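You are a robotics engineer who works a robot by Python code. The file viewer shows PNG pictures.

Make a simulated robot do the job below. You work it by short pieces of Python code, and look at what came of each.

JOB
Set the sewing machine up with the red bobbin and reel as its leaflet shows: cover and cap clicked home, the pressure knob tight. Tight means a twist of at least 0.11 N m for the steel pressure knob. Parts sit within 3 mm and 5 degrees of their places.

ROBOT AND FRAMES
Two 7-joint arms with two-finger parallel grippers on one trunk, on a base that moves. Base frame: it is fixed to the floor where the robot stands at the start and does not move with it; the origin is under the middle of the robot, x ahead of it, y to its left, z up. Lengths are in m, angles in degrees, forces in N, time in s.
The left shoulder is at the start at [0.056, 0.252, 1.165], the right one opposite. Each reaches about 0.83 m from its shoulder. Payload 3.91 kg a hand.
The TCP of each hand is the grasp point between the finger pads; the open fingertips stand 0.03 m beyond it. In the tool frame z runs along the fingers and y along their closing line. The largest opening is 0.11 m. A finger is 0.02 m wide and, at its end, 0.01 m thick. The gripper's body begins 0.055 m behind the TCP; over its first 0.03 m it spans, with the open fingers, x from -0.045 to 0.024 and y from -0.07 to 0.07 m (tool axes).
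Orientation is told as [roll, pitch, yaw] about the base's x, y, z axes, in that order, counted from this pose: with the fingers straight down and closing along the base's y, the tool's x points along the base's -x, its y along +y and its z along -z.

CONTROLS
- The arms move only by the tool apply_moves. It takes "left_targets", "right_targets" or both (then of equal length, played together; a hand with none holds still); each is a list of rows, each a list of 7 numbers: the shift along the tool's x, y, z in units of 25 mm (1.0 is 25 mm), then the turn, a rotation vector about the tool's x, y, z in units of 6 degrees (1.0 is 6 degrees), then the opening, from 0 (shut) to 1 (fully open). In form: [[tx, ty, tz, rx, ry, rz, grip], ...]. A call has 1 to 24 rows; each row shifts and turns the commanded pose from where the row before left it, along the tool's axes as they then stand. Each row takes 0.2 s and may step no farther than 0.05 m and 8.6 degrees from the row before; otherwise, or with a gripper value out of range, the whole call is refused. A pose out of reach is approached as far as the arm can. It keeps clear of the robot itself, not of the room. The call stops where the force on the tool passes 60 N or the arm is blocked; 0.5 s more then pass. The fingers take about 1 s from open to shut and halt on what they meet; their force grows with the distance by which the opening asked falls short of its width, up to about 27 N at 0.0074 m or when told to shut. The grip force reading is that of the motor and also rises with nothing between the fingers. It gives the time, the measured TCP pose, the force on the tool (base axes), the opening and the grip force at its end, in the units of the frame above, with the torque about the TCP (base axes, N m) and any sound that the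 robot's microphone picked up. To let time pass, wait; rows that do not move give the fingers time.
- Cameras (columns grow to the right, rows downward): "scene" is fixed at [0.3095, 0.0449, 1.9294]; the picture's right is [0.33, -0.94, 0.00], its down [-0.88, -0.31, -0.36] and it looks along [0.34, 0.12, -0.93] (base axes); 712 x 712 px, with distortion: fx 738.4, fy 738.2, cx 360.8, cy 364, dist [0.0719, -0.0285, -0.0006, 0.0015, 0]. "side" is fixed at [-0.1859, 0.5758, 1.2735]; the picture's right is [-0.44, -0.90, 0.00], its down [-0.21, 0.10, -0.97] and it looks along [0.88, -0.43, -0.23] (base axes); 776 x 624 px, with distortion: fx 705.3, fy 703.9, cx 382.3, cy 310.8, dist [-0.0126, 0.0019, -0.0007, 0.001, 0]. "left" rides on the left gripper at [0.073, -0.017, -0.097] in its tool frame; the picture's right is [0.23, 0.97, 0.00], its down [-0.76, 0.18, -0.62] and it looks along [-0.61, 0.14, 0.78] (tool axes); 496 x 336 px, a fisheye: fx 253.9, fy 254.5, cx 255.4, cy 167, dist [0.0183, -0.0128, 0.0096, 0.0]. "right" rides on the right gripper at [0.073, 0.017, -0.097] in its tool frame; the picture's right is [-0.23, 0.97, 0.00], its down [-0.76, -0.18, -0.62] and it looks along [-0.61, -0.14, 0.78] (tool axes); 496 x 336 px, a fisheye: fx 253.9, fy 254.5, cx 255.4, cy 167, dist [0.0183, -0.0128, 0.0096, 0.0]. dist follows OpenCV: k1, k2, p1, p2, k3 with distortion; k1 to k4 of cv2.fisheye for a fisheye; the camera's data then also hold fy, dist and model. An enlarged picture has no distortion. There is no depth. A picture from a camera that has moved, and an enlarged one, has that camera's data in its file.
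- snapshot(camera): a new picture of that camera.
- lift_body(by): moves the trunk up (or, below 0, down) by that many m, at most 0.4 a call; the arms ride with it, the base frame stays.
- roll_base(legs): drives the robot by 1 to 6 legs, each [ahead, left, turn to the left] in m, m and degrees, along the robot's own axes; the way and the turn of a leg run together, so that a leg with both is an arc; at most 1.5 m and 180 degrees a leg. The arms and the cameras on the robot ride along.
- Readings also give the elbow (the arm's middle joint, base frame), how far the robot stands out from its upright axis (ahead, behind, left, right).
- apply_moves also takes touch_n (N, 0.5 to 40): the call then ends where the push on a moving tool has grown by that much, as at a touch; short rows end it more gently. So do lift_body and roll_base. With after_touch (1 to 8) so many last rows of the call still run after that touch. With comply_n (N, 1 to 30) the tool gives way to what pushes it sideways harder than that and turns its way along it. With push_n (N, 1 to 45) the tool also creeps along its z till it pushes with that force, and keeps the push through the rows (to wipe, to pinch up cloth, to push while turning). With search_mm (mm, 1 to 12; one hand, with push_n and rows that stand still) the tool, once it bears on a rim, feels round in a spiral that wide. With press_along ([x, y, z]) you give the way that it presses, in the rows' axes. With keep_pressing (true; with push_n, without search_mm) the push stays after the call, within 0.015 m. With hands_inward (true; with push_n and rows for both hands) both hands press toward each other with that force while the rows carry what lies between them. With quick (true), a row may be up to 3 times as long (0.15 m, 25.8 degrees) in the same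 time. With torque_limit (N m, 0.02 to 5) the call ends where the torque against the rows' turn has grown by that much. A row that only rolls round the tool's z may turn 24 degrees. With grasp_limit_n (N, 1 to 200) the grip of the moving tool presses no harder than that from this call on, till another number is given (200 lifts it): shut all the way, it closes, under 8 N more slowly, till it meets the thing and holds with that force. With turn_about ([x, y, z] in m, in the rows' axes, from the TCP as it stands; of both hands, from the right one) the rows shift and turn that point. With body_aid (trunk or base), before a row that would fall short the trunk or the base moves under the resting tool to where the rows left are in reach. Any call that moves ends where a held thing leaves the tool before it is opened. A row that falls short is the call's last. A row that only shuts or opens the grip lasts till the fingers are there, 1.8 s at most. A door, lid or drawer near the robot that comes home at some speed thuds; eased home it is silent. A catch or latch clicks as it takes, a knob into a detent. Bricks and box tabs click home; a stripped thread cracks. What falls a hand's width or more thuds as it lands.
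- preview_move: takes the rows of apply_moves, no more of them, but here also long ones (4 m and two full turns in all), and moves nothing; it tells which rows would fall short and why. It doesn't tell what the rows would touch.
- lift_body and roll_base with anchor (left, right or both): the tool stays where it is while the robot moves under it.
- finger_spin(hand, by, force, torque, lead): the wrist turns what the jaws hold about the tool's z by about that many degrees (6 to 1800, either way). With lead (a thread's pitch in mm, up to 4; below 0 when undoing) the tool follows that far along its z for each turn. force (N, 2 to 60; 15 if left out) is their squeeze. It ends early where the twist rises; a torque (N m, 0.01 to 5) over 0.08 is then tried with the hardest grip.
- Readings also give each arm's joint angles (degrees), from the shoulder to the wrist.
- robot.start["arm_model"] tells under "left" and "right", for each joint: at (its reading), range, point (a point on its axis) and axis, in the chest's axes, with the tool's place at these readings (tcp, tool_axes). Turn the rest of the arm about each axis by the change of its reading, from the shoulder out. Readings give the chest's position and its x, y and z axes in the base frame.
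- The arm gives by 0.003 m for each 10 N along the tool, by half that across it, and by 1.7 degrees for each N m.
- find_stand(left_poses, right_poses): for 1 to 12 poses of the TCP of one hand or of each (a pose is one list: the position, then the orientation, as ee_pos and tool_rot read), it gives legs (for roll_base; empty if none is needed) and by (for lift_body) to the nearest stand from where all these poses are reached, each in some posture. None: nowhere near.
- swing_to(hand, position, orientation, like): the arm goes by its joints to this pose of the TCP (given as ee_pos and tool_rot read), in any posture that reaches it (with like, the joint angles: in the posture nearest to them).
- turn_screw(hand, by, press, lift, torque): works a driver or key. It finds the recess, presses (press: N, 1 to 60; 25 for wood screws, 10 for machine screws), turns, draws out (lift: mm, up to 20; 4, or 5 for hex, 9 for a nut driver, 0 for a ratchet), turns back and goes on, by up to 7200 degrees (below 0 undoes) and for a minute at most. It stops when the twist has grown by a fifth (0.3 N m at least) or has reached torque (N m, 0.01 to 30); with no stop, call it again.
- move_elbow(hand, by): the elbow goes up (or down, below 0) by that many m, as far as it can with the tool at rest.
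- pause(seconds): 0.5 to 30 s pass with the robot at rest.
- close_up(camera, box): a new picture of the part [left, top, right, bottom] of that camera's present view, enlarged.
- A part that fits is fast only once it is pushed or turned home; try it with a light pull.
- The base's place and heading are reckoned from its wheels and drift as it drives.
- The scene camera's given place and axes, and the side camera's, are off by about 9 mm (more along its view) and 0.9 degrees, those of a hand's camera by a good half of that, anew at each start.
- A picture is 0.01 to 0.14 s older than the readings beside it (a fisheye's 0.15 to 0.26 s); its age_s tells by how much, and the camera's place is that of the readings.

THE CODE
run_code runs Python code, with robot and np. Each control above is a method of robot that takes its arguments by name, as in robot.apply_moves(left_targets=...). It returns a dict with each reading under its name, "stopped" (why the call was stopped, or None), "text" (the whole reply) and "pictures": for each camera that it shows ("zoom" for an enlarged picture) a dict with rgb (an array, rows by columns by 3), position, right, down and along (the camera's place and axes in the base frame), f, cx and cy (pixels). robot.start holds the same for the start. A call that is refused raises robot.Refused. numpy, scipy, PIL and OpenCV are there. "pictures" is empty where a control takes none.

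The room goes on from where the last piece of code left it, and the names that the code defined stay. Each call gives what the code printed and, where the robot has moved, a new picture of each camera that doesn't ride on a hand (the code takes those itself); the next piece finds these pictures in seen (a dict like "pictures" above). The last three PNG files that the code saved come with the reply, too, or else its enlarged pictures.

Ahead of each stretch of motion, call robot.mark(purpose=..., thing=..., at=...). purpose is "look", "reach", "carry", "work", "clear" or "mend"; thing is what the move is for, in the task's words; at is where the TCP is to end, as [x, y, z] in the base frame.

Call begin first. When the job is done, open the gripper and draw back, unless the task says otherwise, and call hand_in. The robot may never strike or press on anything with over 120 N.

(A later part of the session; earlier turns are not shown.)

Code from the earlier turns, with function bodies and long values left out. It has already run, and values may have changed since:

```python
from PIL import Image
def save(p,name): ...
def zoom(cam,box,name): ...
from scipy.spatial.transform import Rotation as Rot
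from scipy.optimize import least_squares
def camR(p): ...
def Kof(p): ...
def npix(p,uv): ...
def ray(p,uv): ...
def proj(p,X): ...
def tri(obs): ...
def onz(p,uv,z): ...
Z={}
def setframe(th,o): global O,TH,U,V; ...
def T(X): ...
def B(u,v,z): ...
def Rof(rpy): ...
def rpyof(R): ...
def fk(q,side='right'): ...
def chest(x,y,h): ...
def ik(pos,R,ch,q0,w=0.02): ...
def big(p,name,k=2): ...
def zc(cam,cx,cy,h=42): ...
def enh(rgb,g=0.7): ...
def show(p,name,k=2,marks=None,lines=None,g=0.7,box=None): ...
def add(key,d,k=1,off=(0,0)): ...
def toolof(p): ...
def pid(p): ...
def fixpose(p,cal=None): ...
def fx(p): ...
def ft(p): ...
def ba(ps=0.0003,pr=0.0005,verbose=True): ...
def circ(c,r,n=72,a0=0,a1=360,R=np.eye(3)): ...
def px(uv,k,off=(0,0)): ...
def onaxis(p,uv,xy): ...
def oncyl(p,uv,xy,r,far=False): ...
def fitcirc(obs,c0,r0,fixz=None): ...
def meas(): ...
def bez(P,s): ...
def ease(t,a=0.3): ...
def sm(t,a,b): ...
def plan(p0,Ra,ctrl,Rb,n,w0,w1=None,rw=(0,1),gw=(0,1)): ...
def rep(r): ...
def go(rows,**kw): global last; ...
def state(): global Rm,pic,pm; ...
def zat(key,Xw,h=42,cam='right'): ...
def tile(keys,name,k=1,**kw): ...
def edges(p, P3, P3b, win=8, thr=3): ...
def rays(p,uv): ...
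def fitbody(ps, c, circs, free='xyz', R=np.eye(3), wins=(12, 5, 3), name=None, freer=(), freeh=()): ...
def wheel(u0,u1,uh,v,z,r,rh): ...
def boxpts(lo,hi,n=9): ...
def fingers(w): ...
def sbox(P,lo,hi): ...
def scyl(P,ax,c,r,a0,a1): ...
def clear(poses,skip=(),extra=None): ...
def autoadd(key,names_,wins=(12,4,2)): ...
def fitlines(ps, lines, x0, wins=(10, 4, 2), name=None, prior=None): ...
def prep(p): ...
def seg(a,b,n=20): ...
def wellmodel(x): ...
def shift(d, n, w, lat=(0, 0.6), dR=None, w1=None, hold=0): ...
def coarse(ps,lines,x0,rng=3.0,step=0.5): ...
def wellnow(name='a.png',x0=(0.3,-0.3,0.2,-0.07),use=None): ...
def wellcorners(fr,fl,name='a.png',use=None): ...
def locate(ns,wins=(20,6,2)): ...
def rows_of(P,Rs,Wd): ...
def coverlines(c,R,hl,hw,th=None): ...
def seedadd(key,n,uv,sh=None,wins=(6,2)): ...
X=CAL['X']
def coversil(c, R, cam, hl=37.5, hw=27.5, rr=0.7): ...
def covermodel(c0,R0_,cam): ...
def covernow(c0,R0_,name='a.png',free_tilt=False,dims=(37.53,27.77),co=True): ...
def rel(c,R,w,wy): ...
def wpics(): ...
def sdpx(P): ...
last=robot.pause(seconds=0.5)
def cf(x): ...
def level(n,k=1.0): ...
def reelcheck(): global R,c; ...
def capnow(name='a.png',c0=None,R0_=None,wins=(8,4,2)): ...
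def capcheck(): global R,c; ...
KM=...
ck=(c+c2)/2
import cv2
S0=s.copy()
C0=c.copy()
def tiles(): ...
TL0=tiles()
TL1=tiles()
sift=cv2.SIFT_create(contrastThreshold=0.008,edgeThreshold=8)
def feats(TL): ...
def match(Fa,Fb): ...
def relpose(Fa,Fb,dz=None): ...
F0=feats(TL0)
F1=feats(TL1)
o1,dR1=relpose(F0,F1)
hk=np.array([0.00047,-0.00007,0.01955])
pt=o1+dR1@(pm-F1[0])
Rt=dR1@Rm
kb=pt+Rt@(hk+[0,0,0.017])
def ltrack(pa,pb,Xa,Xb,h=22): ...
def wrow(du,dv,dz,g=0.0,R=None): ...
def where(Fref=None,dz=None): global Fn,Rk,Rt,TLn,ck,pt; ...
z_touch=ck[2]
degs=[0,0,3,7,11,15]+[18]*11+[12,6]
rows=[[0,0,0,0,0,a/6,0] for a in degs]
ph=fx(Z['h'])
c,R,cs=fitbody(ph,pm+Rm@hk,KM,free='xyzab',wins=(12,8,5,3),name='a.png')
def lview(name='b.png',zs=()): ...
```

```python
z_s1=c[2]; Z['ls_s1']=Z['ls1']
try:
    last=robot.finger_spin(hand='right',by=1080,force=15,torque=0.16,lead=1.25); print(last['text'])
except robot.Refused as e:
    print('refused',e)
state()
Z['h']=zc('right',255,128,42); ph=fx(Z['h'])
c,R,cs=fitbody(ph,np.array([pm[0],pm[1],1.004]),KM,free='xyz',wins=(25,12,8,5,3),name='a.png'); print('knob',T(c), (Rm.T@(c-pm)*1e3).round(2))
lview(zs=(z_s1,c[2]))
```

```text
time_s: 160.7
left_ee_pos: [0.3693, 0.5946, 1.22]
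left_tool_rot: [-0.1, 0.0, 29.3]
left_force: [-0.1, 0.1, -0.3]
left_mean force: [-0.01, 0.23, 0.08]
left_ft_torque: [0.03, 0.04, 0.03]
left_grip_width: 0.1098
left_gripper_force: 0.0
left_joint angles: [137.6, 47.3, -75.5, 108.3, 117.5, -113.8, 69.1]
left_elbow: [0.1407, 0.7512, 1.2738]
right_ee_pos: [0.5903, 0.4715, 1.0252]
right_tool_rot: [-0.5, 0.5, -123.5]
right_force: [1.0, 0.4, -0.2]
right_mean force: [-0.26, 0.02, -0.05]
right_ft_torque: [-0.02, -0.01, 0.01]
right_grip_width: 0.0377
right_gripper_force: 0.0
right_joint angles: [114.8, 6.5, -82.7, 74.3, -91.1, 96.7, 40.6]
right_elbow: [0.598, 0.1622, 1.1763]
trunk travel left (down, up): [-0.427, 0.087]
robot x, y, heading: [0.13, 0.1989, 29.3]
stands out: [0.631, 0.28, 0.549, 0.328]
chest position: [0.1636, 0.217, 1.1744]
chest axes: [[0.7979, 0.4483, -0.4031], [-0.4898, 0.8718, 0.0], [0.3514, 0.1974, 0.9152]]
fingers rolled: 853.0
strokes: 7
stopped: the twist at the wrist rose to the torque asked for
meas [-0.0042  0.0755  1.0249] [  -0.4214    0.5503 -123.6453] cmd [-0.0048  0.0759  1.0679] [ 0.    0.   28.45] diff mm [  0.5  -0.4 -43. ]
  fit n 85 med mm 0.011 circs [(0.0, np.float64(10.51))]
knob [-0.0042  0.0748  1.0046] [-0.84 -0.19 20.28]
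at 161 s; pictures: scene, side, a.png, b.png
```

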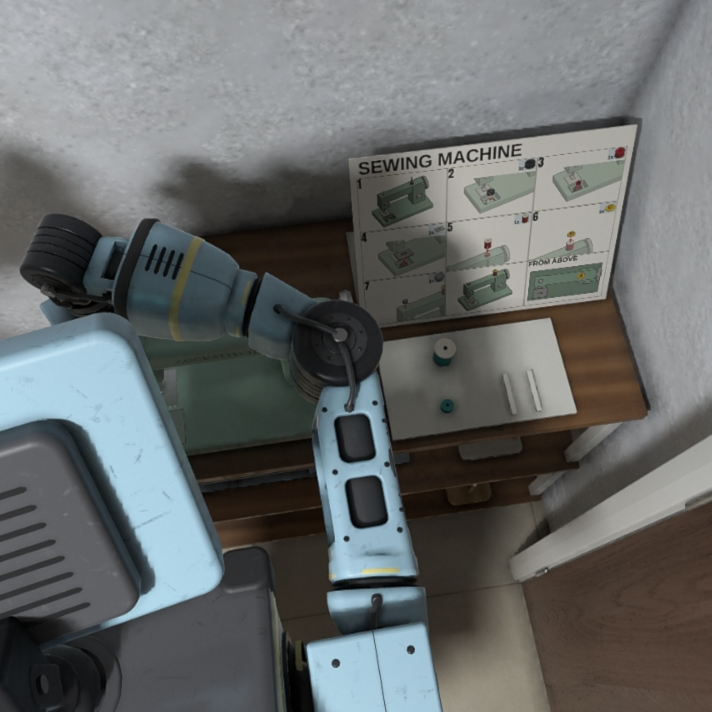

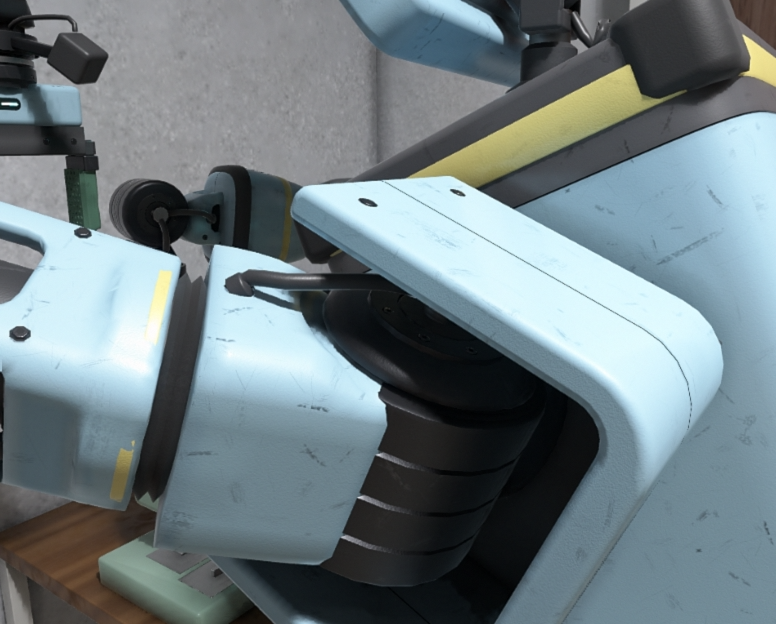

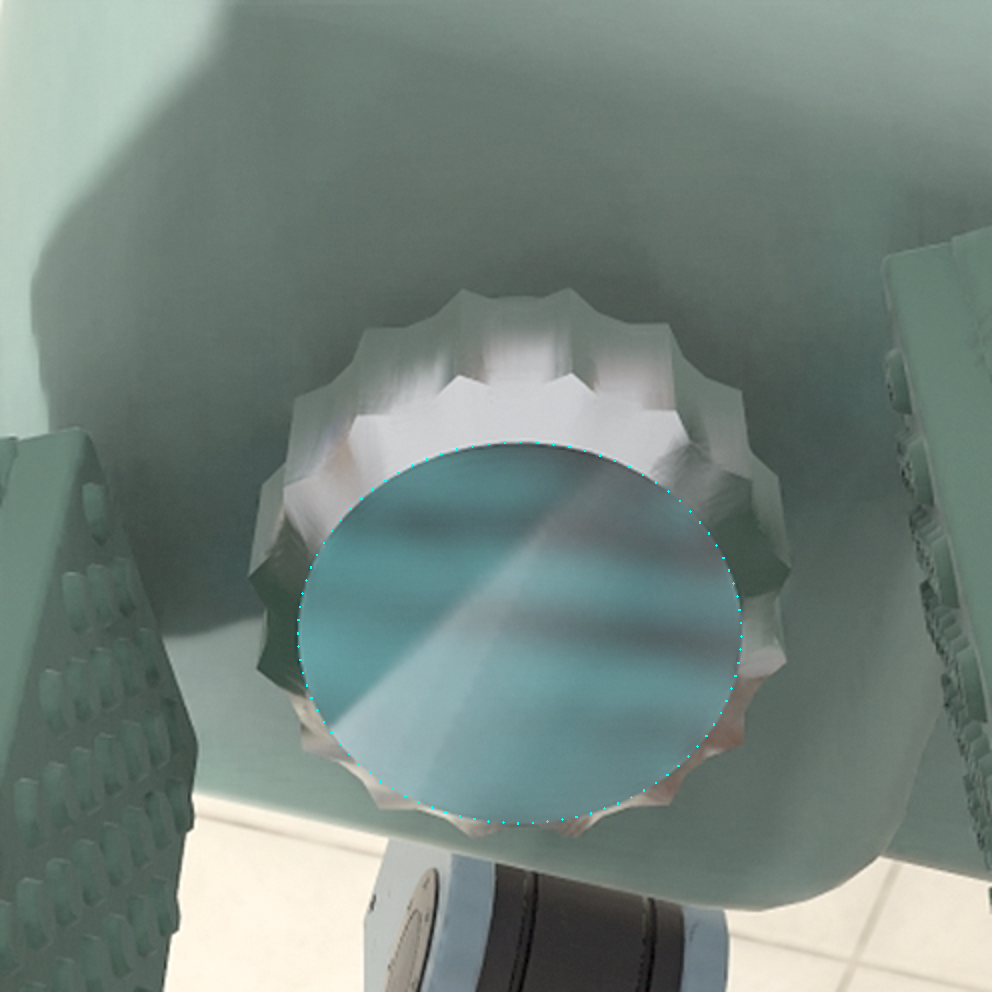

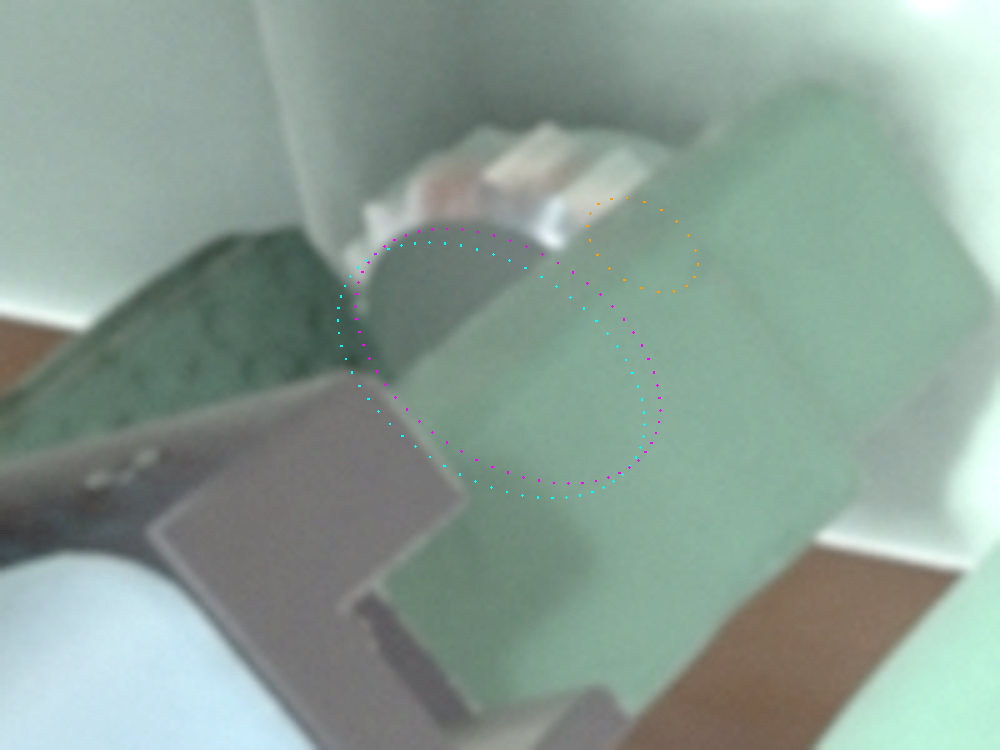

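```python
pa=fx(Z['ls0']); pb=fx(Z['ls1']); ps=fx(Z['ls_s1']); ptc=fx(Z['ls_touch'])
def bgshift(pa,pb,box=(150,40,496,130)):
    g=lambda p:cv2.cvtColor(np.ascontiguousarray(p['rgb']).astype(np.uint8),cv2.COLOR_RGB2GRAY).astype(np.float32)[box[1]:box[3],box[0]:box[2]]
    hp=lambda a:cv2.GaussianBlur(a,(0,0),1)-cv2.GaussianBlur(a,(0,0),4)
    try:
        cc,W=cv2.findTransformECC(hp(g(pa)),hp(g(pb)),np.eye(2,3,dtype=np.float32),cv2.MOTION_TRANSLATION); return cc,W[:,2]
    except Exception as e: return None
print(bgshift(pa,pb),bgshift(pa,ps),bgshift(pa,ptc))
qa=dict(pa); qa['cx']=pa['cx']-3.0; qa['cy']=pa['cy']+6.5
sL,_,_=fitbody(qa,S0,[(0,0.003,0,360)],free='xy',wins=(3,2)); print('stud by left',(T(sL)-T(S0))*1e3)
def like(p): q=dict(qa); q['rgb']=p['rgb']; return q
ims=[]
for p,z in [(pa,C0[2]+0.001),(ptc,z_touch-0.0005),(ps,1.0066),(pb,1.0036)]:
    q=like(p); cc=np.array([S0[0],S0[1],z]) if p is not pa else C0+np.array([0,0,0.001])
    u=proj(q,cc-[0,0,0.008])[0]
    ims.append(np.array(show(q,None,k=6,box=(int(u[0])-65,int(u[1])-55,int(u[0])+65,int(u[1])+55),lines=[proj(q,circ(cc,0.0105,60,0,360)),proj(q,circ(cc-[0,0,0.017],0.0092,60,0,360)),proj(q,circ(cc-[0,0,0.018],0.0092,60,0,360))])))
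Image.fromarray(np.vstack([np.hstack(ims[:2]),np.hstack(ims[2:])])).save('a.png')
c2,R2,cs=fitbody(ph,c,KM,free='xyzab',wins=(5,3)); print('tilt',np.degrees(R2[:2,2]).round(2))
show(pic,'b.png',k=2)
```

```text
(0.9944156237133008, array([ 0.0001, -0.0288], dtype=float32)) (0.9894807840524005, array([0.2439, 0.1571], dtype=float32)) (0.9905053476215606, array([-0.1385,  0.0851], dtype=float32))
  fit n 80 med mm 0.009 circs [(0.0, 3.0)]
stud by left [-0.078 -0.416  0.   ]
  fit n 85 med mm 0.005 circs [(0.0, np.float64(10.51))]
tilt [ 0.01 -0.18]
at 161 s; pictures: a.png, b.png
```

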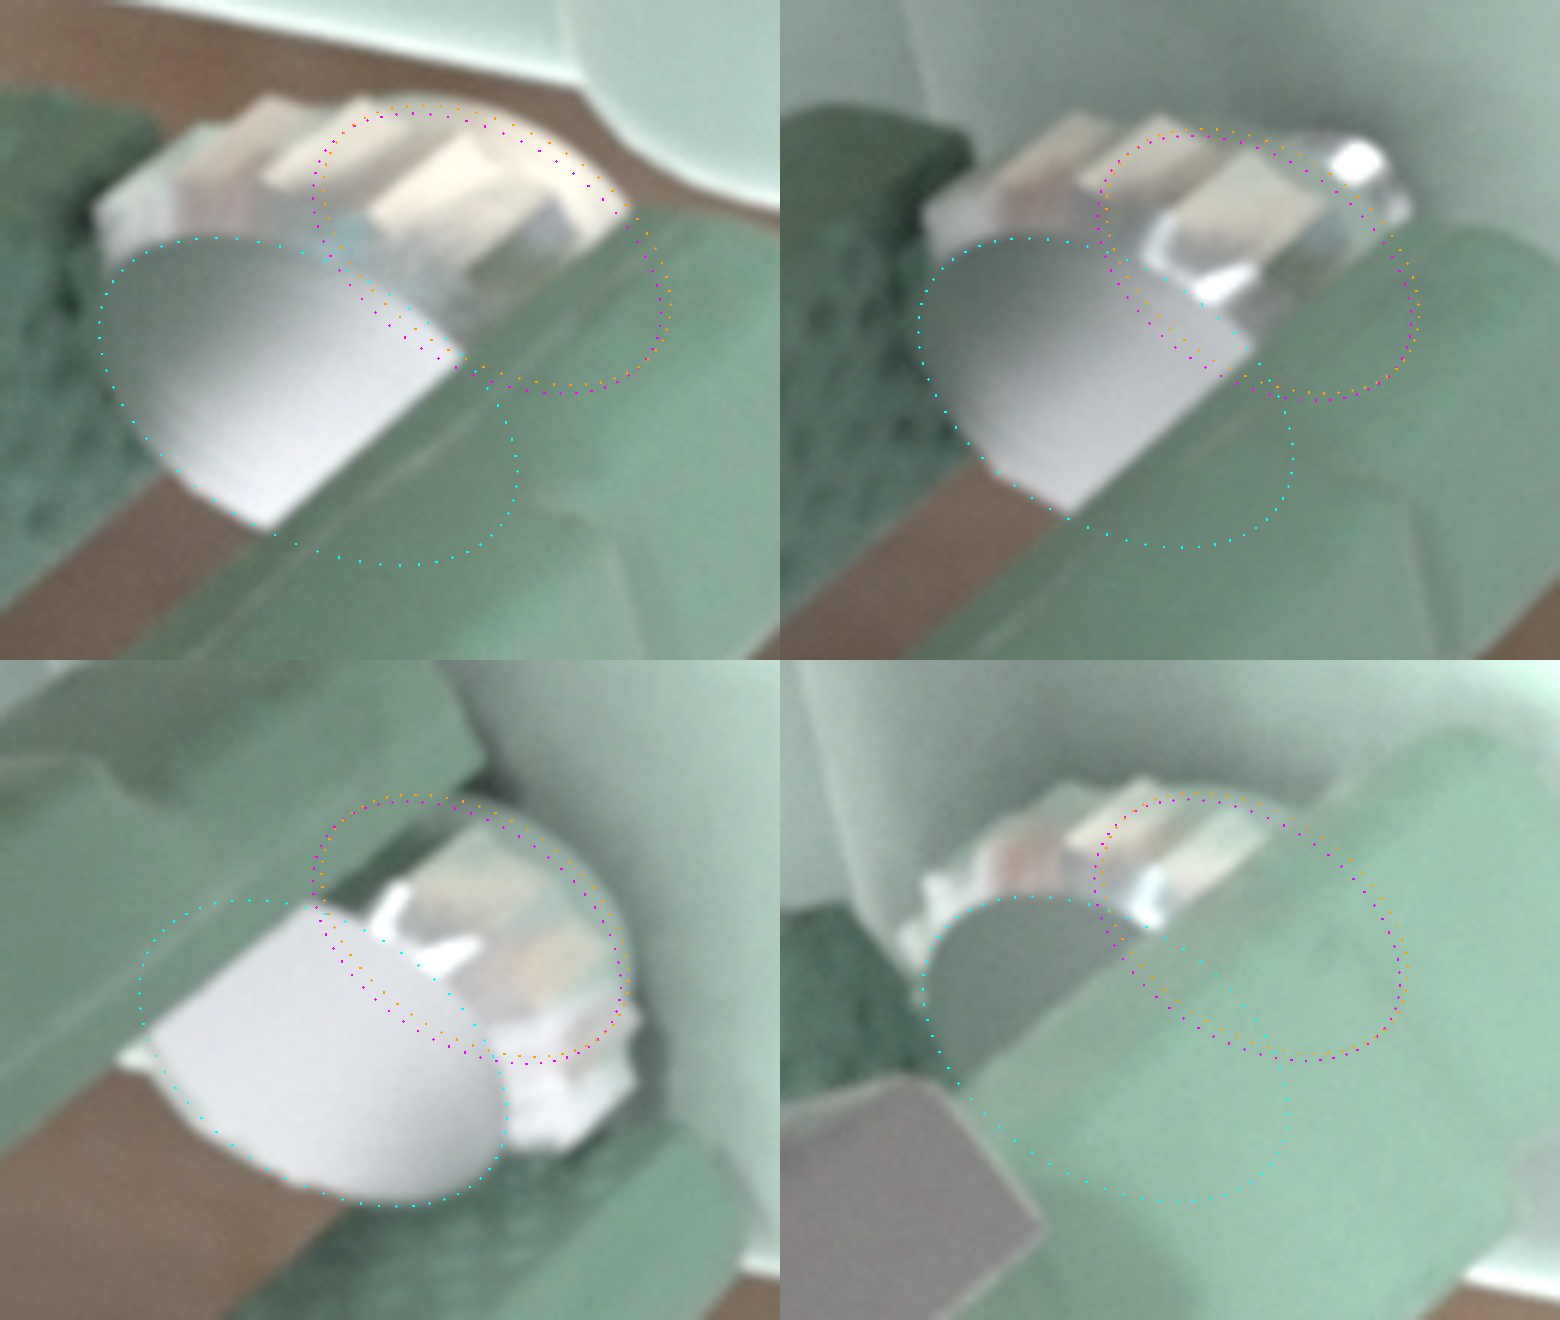

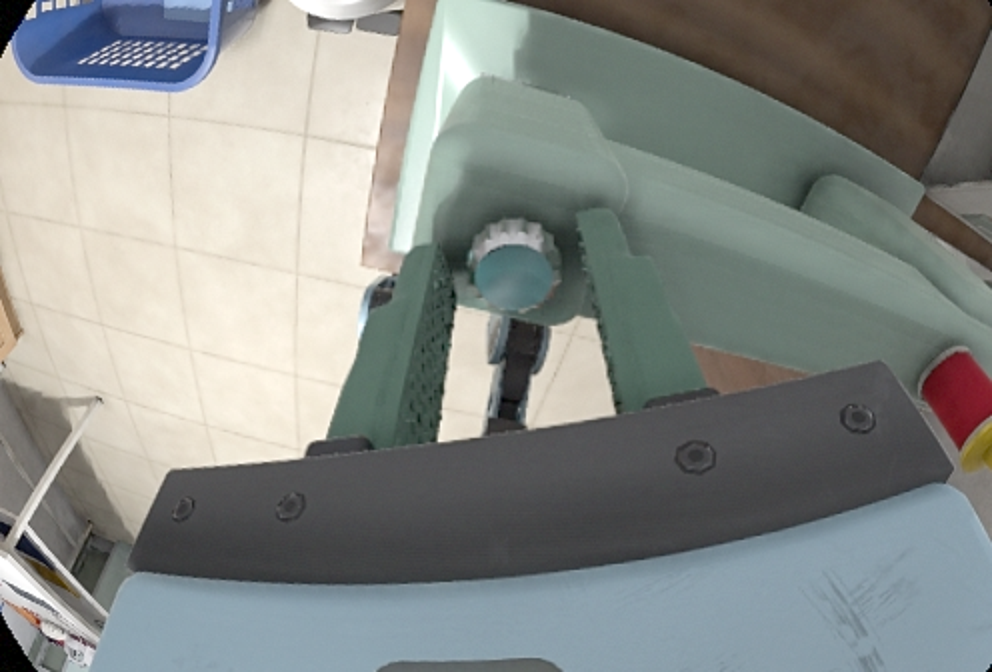

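```python
p=fx(Z['s2'])
# collar's lower edge seen between the ribs in the right camera
o,dv=ray(p,(160+400/6,160+750/6))
for dz in (0.016,0.017,0.018,0.019):
    P=o+dv*((C0[2]-dz-o[2])/dv[2]); print('right: dz',dz,'r',np.linalg.norm(P[:2]-C0[:2])*1e3)
q=like(pa)
cL,_,_=fitbody(q,C0+np.array([0,0,0.001]),KM,free='xy',wins=(3,2)); print((T(cL)-T(C0))*1e3)
for dz in (0.016,0.017,0.018,0.019):
    _,_,cs=fitbody(q,cL,[(-dz,0.0092+(0.019-dz)*0.87,-5,55)],free='',freer=(0,),wins=(3,2),name='a.png')
_,_,cs=fitbody(p,S0,[(-0.0117,0.004,-60,60)],free='',freeh=(0,),wins=(3,2))
qb=like(pb)
cB,_,_=fitbody(qb,np.array([sL[0],sL[1],1.0036]),[(0,0.01051,25,125)],free='z',wins=(3,2),name='b.png'); print('top over stud top',(cB[2]-S0[2])*1e3,'over head',(cB[2]-S0[2]-cs[0][0])*1e3)
```

```text
right: dz 0.016 r 10.061915435649265
right: dz 0.017 r 9.599738280788355
right: dz 0.018 r 9.137562150987364
right: dz 0.019 r 8.675387210075172
  fit n 49 med mm 0.103 circs [(0.0, np.float64(10.51))]
[ 0.2093 -0.2191  1.    ]
  fit n 12 med mm 0.056 circs [(-16.0, np.float64(11.49))]
  fit n 15 med mm 0.005 circs [(-17.0, np.float64(10.57))]
  fit n 15 med mm 0.003 circs [(-18.0, np.float64(9.64))]
  fit n 15 med mm 0.118 circs [(-19.0, np.float64(8.75))]
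  fit n 30 med mm 0.03 circs [(np.float64(-11.48), 4.0)]
  fit n 23 med mm 0.114 circs [(0.0, 10.51)]
top over stud top 6.561253185096594 over head 18.036918719664744
at 161 s; pictures: a.png, b.png
```

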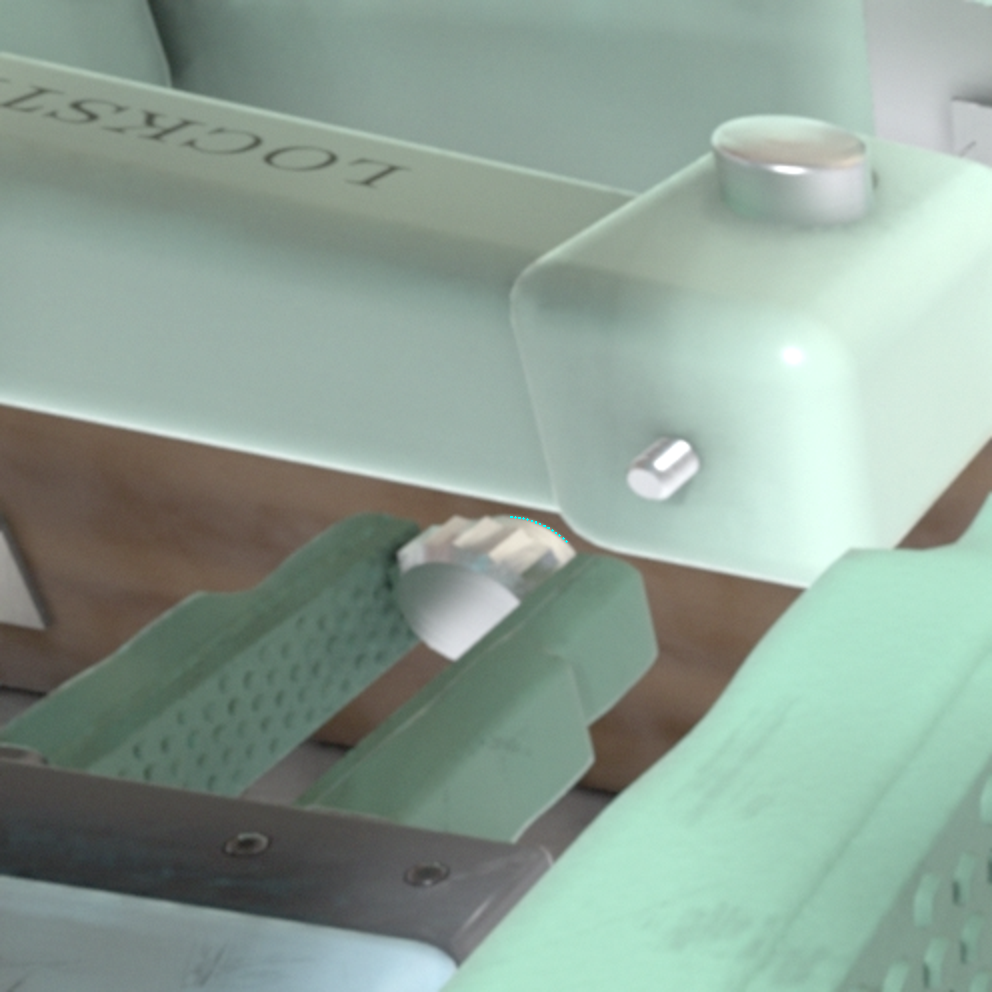

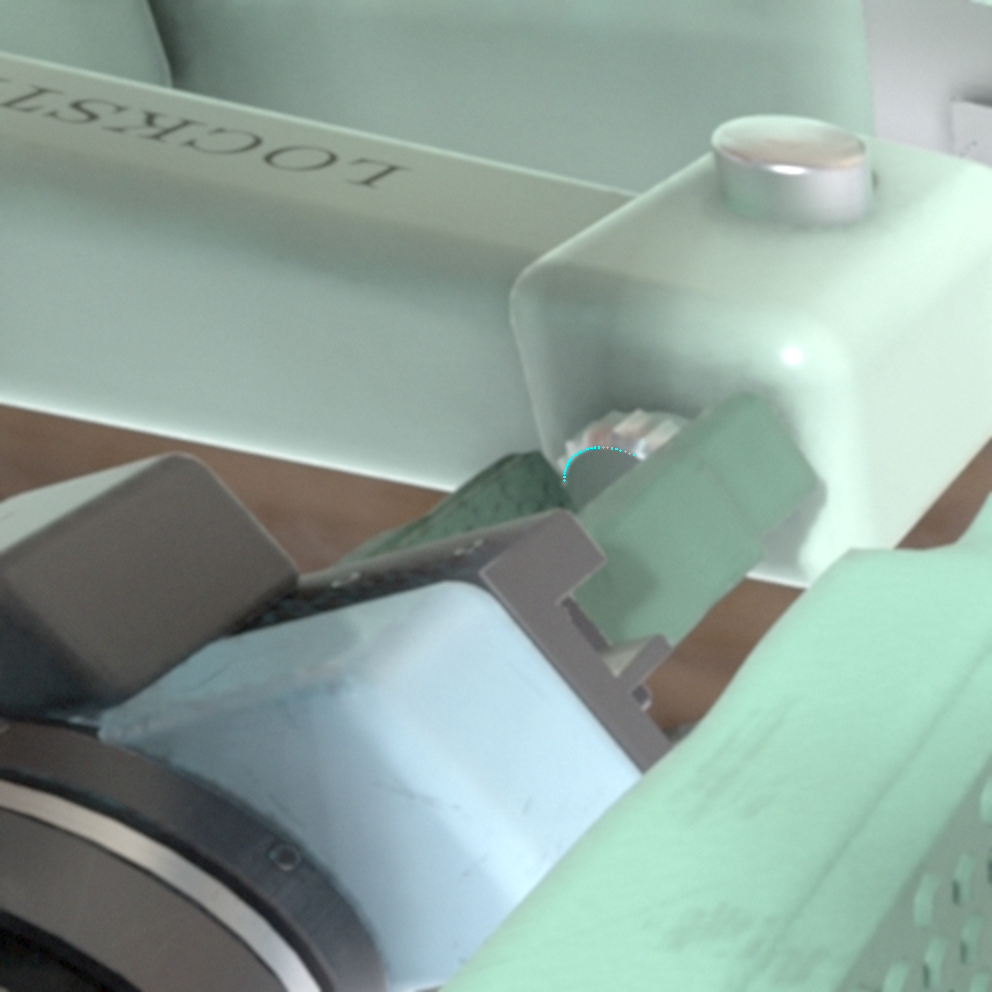

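```python
t0=T(pm); pe=B(0.09,-0.03,1.16)
ctrl=[B(t0[0],t0[1],1.08),B(t0[0],t0[1],1.12),pe]
PP=plan(pm,Rm,ctrl,Rm,80,0.0377,0.11,gw=(0.2,0.9)); print(clear(list(zip(*PP))))
rows=rows_of(*plan(pm,Rm,ctrl,Rm,11,0.0377,0.11,gw=(0.2,0.9)))
pv=robot.preview_move(right_targets=rows)['text']; print(pv)
if 'every row' in pv:
    robot.mark(purpose='clear',thing='pressure knob',at=[float(x) for x in pe])
    go(rows); CMD=(pe,Rm); state()
    a=zat('f1',X['stud'],h=42,cam='left'); b=zat('f2',B(0.21,0.076,1.02),h=42,cam='left'); c_=zc('left',146,48,42)
    d_=zc('left',42,42,42)
    Image.fromarray(np.vstack([np.hstack([np.array(show(q,None,k=1)) for q in (a,b)]),np.hstack([np.array(show(q,None,k=1)) for q in (c_,d_)])])).save('a.png')
    show(zc('scene',495,225,150),'b.png',k=2)
    show(zc('scene',380,360,200),'c.png',k=1)
```

```text
[('fing', 'head', 6.4), ('fing', 'arm', 7.4), ('fing', 'dial', 53.4), ('bulge', 'head', 91.4), ('hous', 'head', 91.5)]
every row is in reach
t 163.2 stopped None | T [ 0.0915 -0.03    1.1603] [-0.5, 1.0, -123.5] F [-0.4, -0.5, -0.5] M [0.02, -0.02, 0.0] w 0.108 0.0 | q [134.2, 26.3, -82.8, 103.0, -68.4, 100.2, 52.8] elbow [ 0.382 -0.106  1.281] chest [0.1634, 0.2172, 1.1762]
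   >> right joints allow a turn about the tool's z of: [140.0, -230.0]
meas [ 0.0905 -0.0308  1.1587] [  -0.5224    0.8408 -123.5879] cmd [ 0.09 -0.03  1.16] [  -0.4214    0.5503 -123.6453] diff mm [ 0.5 -0.8 -1.3]
at 163 s; pictures: scene, side, a.png, b.png, c.png
```

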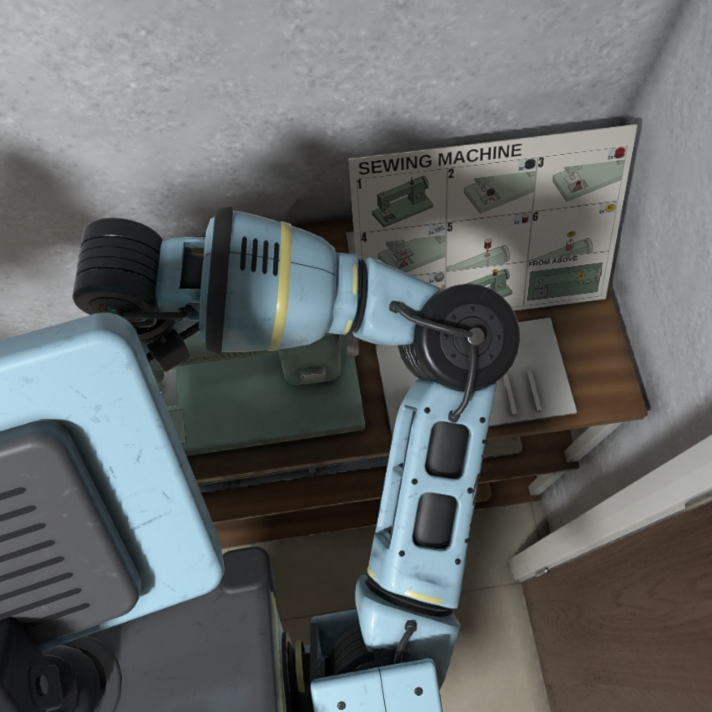

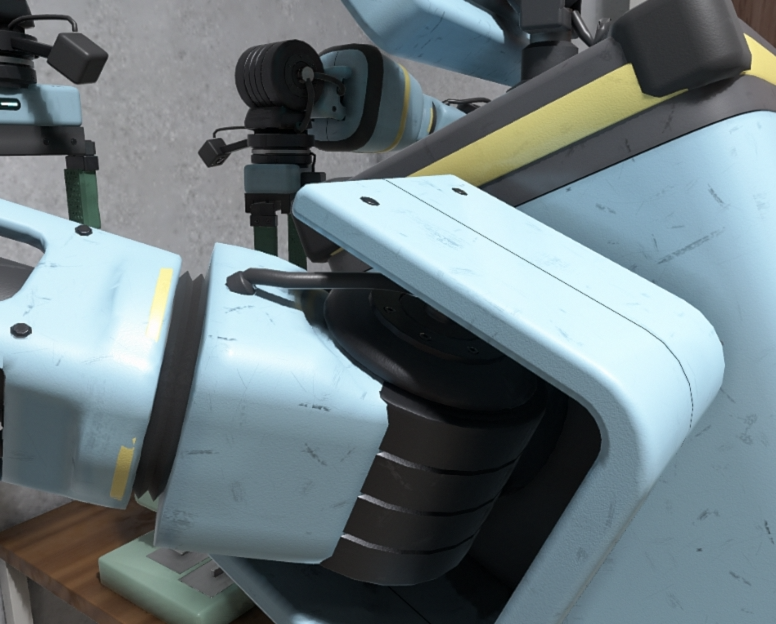

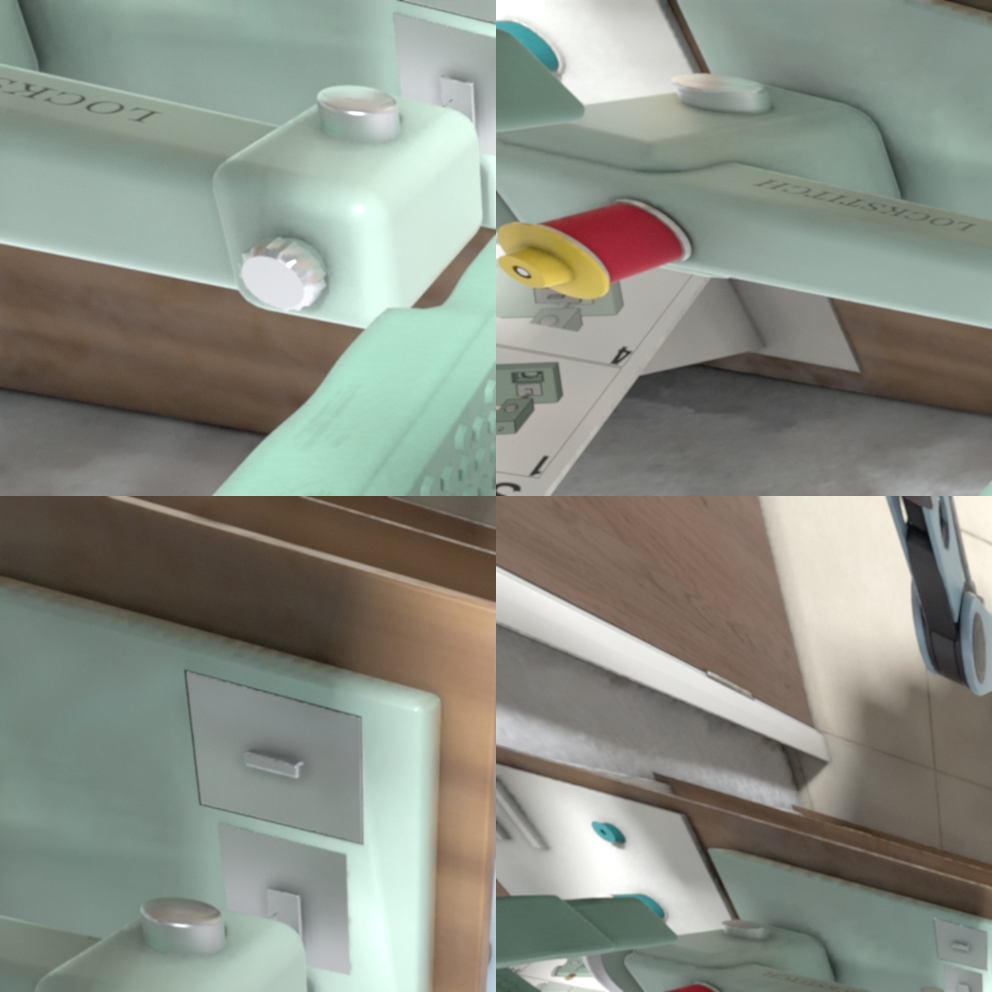

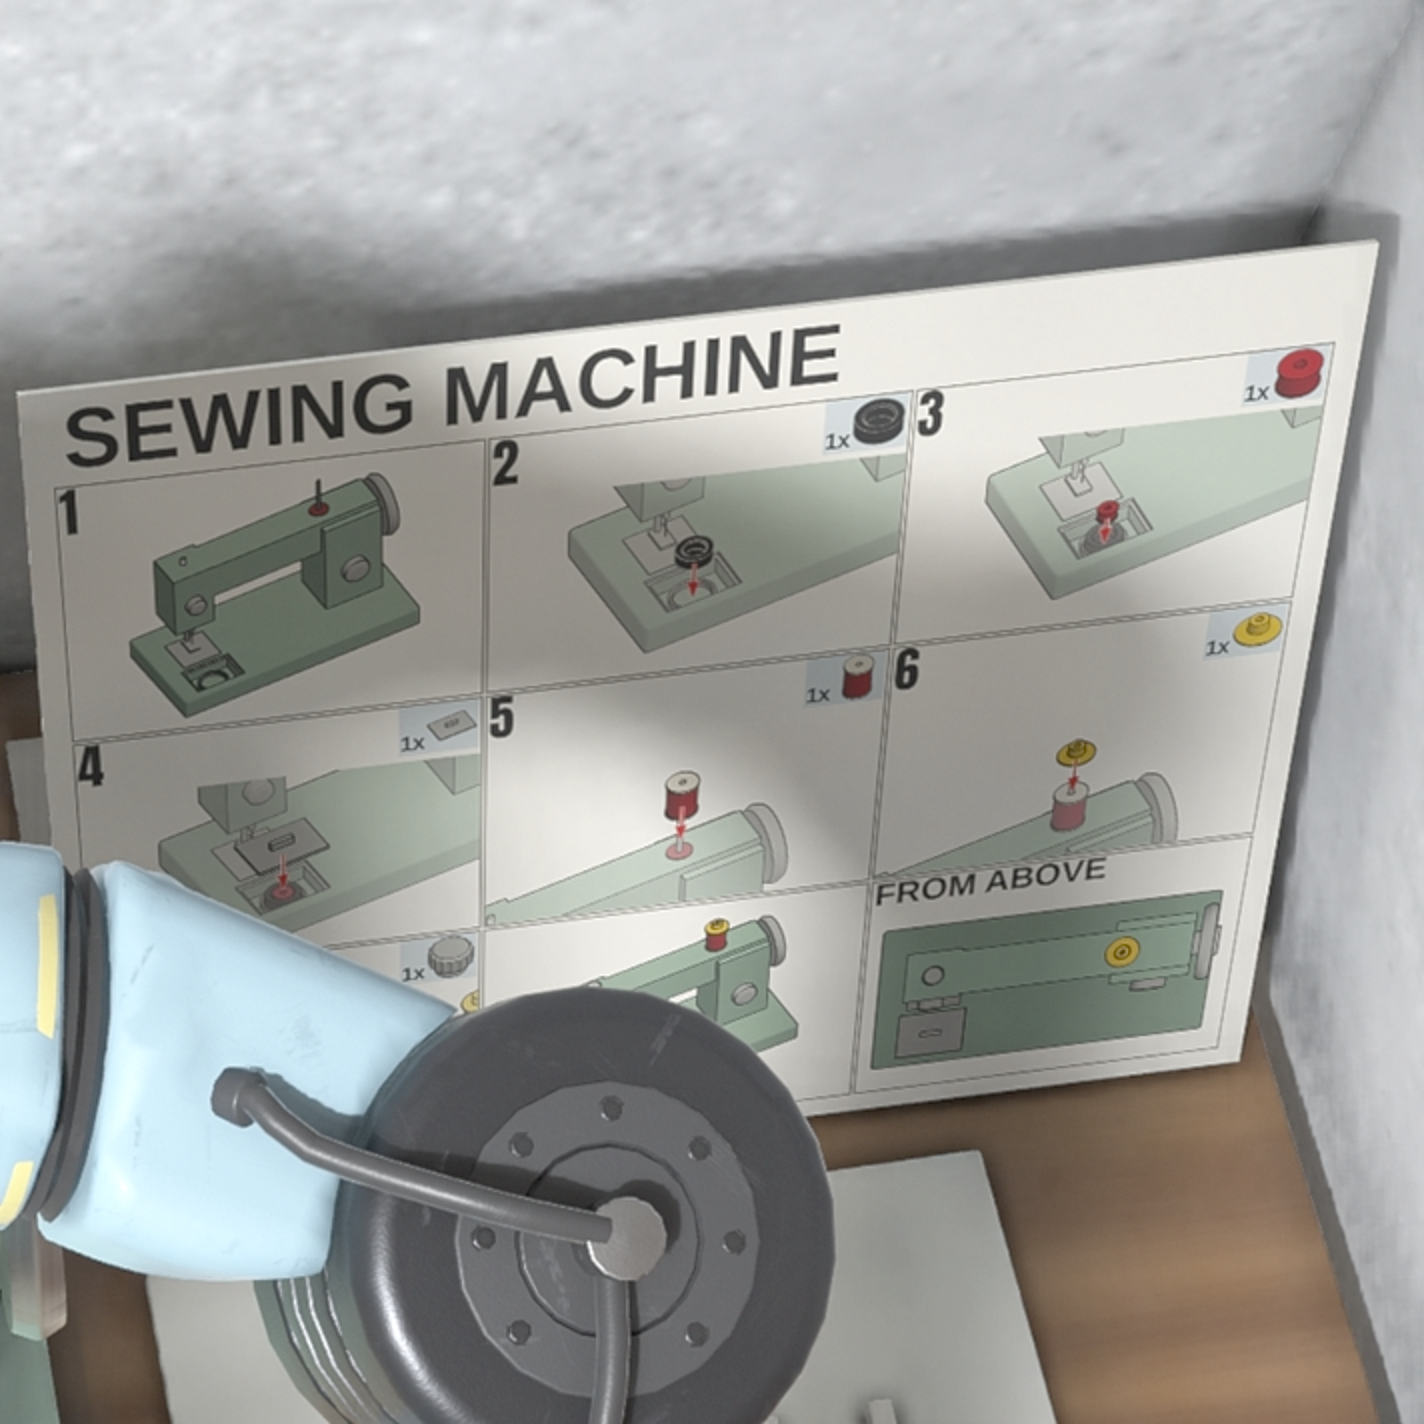

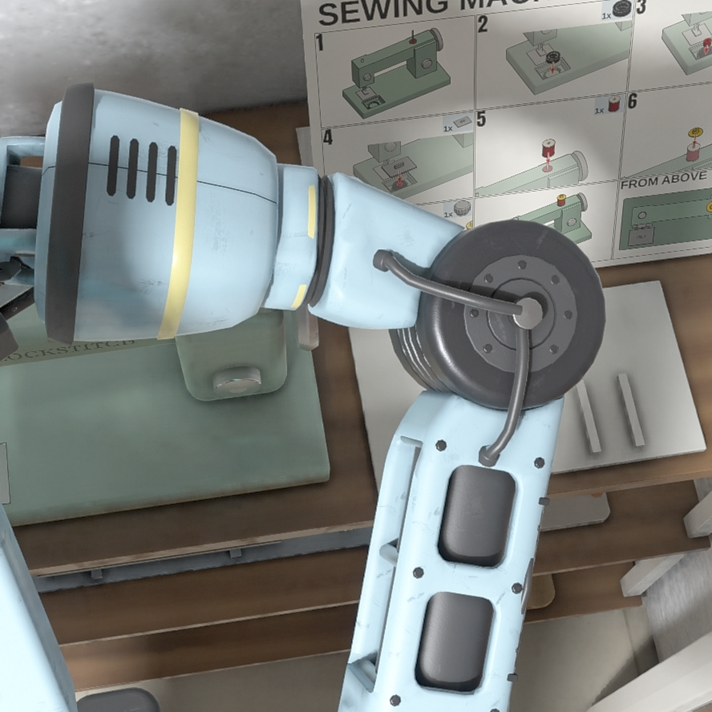

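Request:
hand_in()

```text
Handed in.
```

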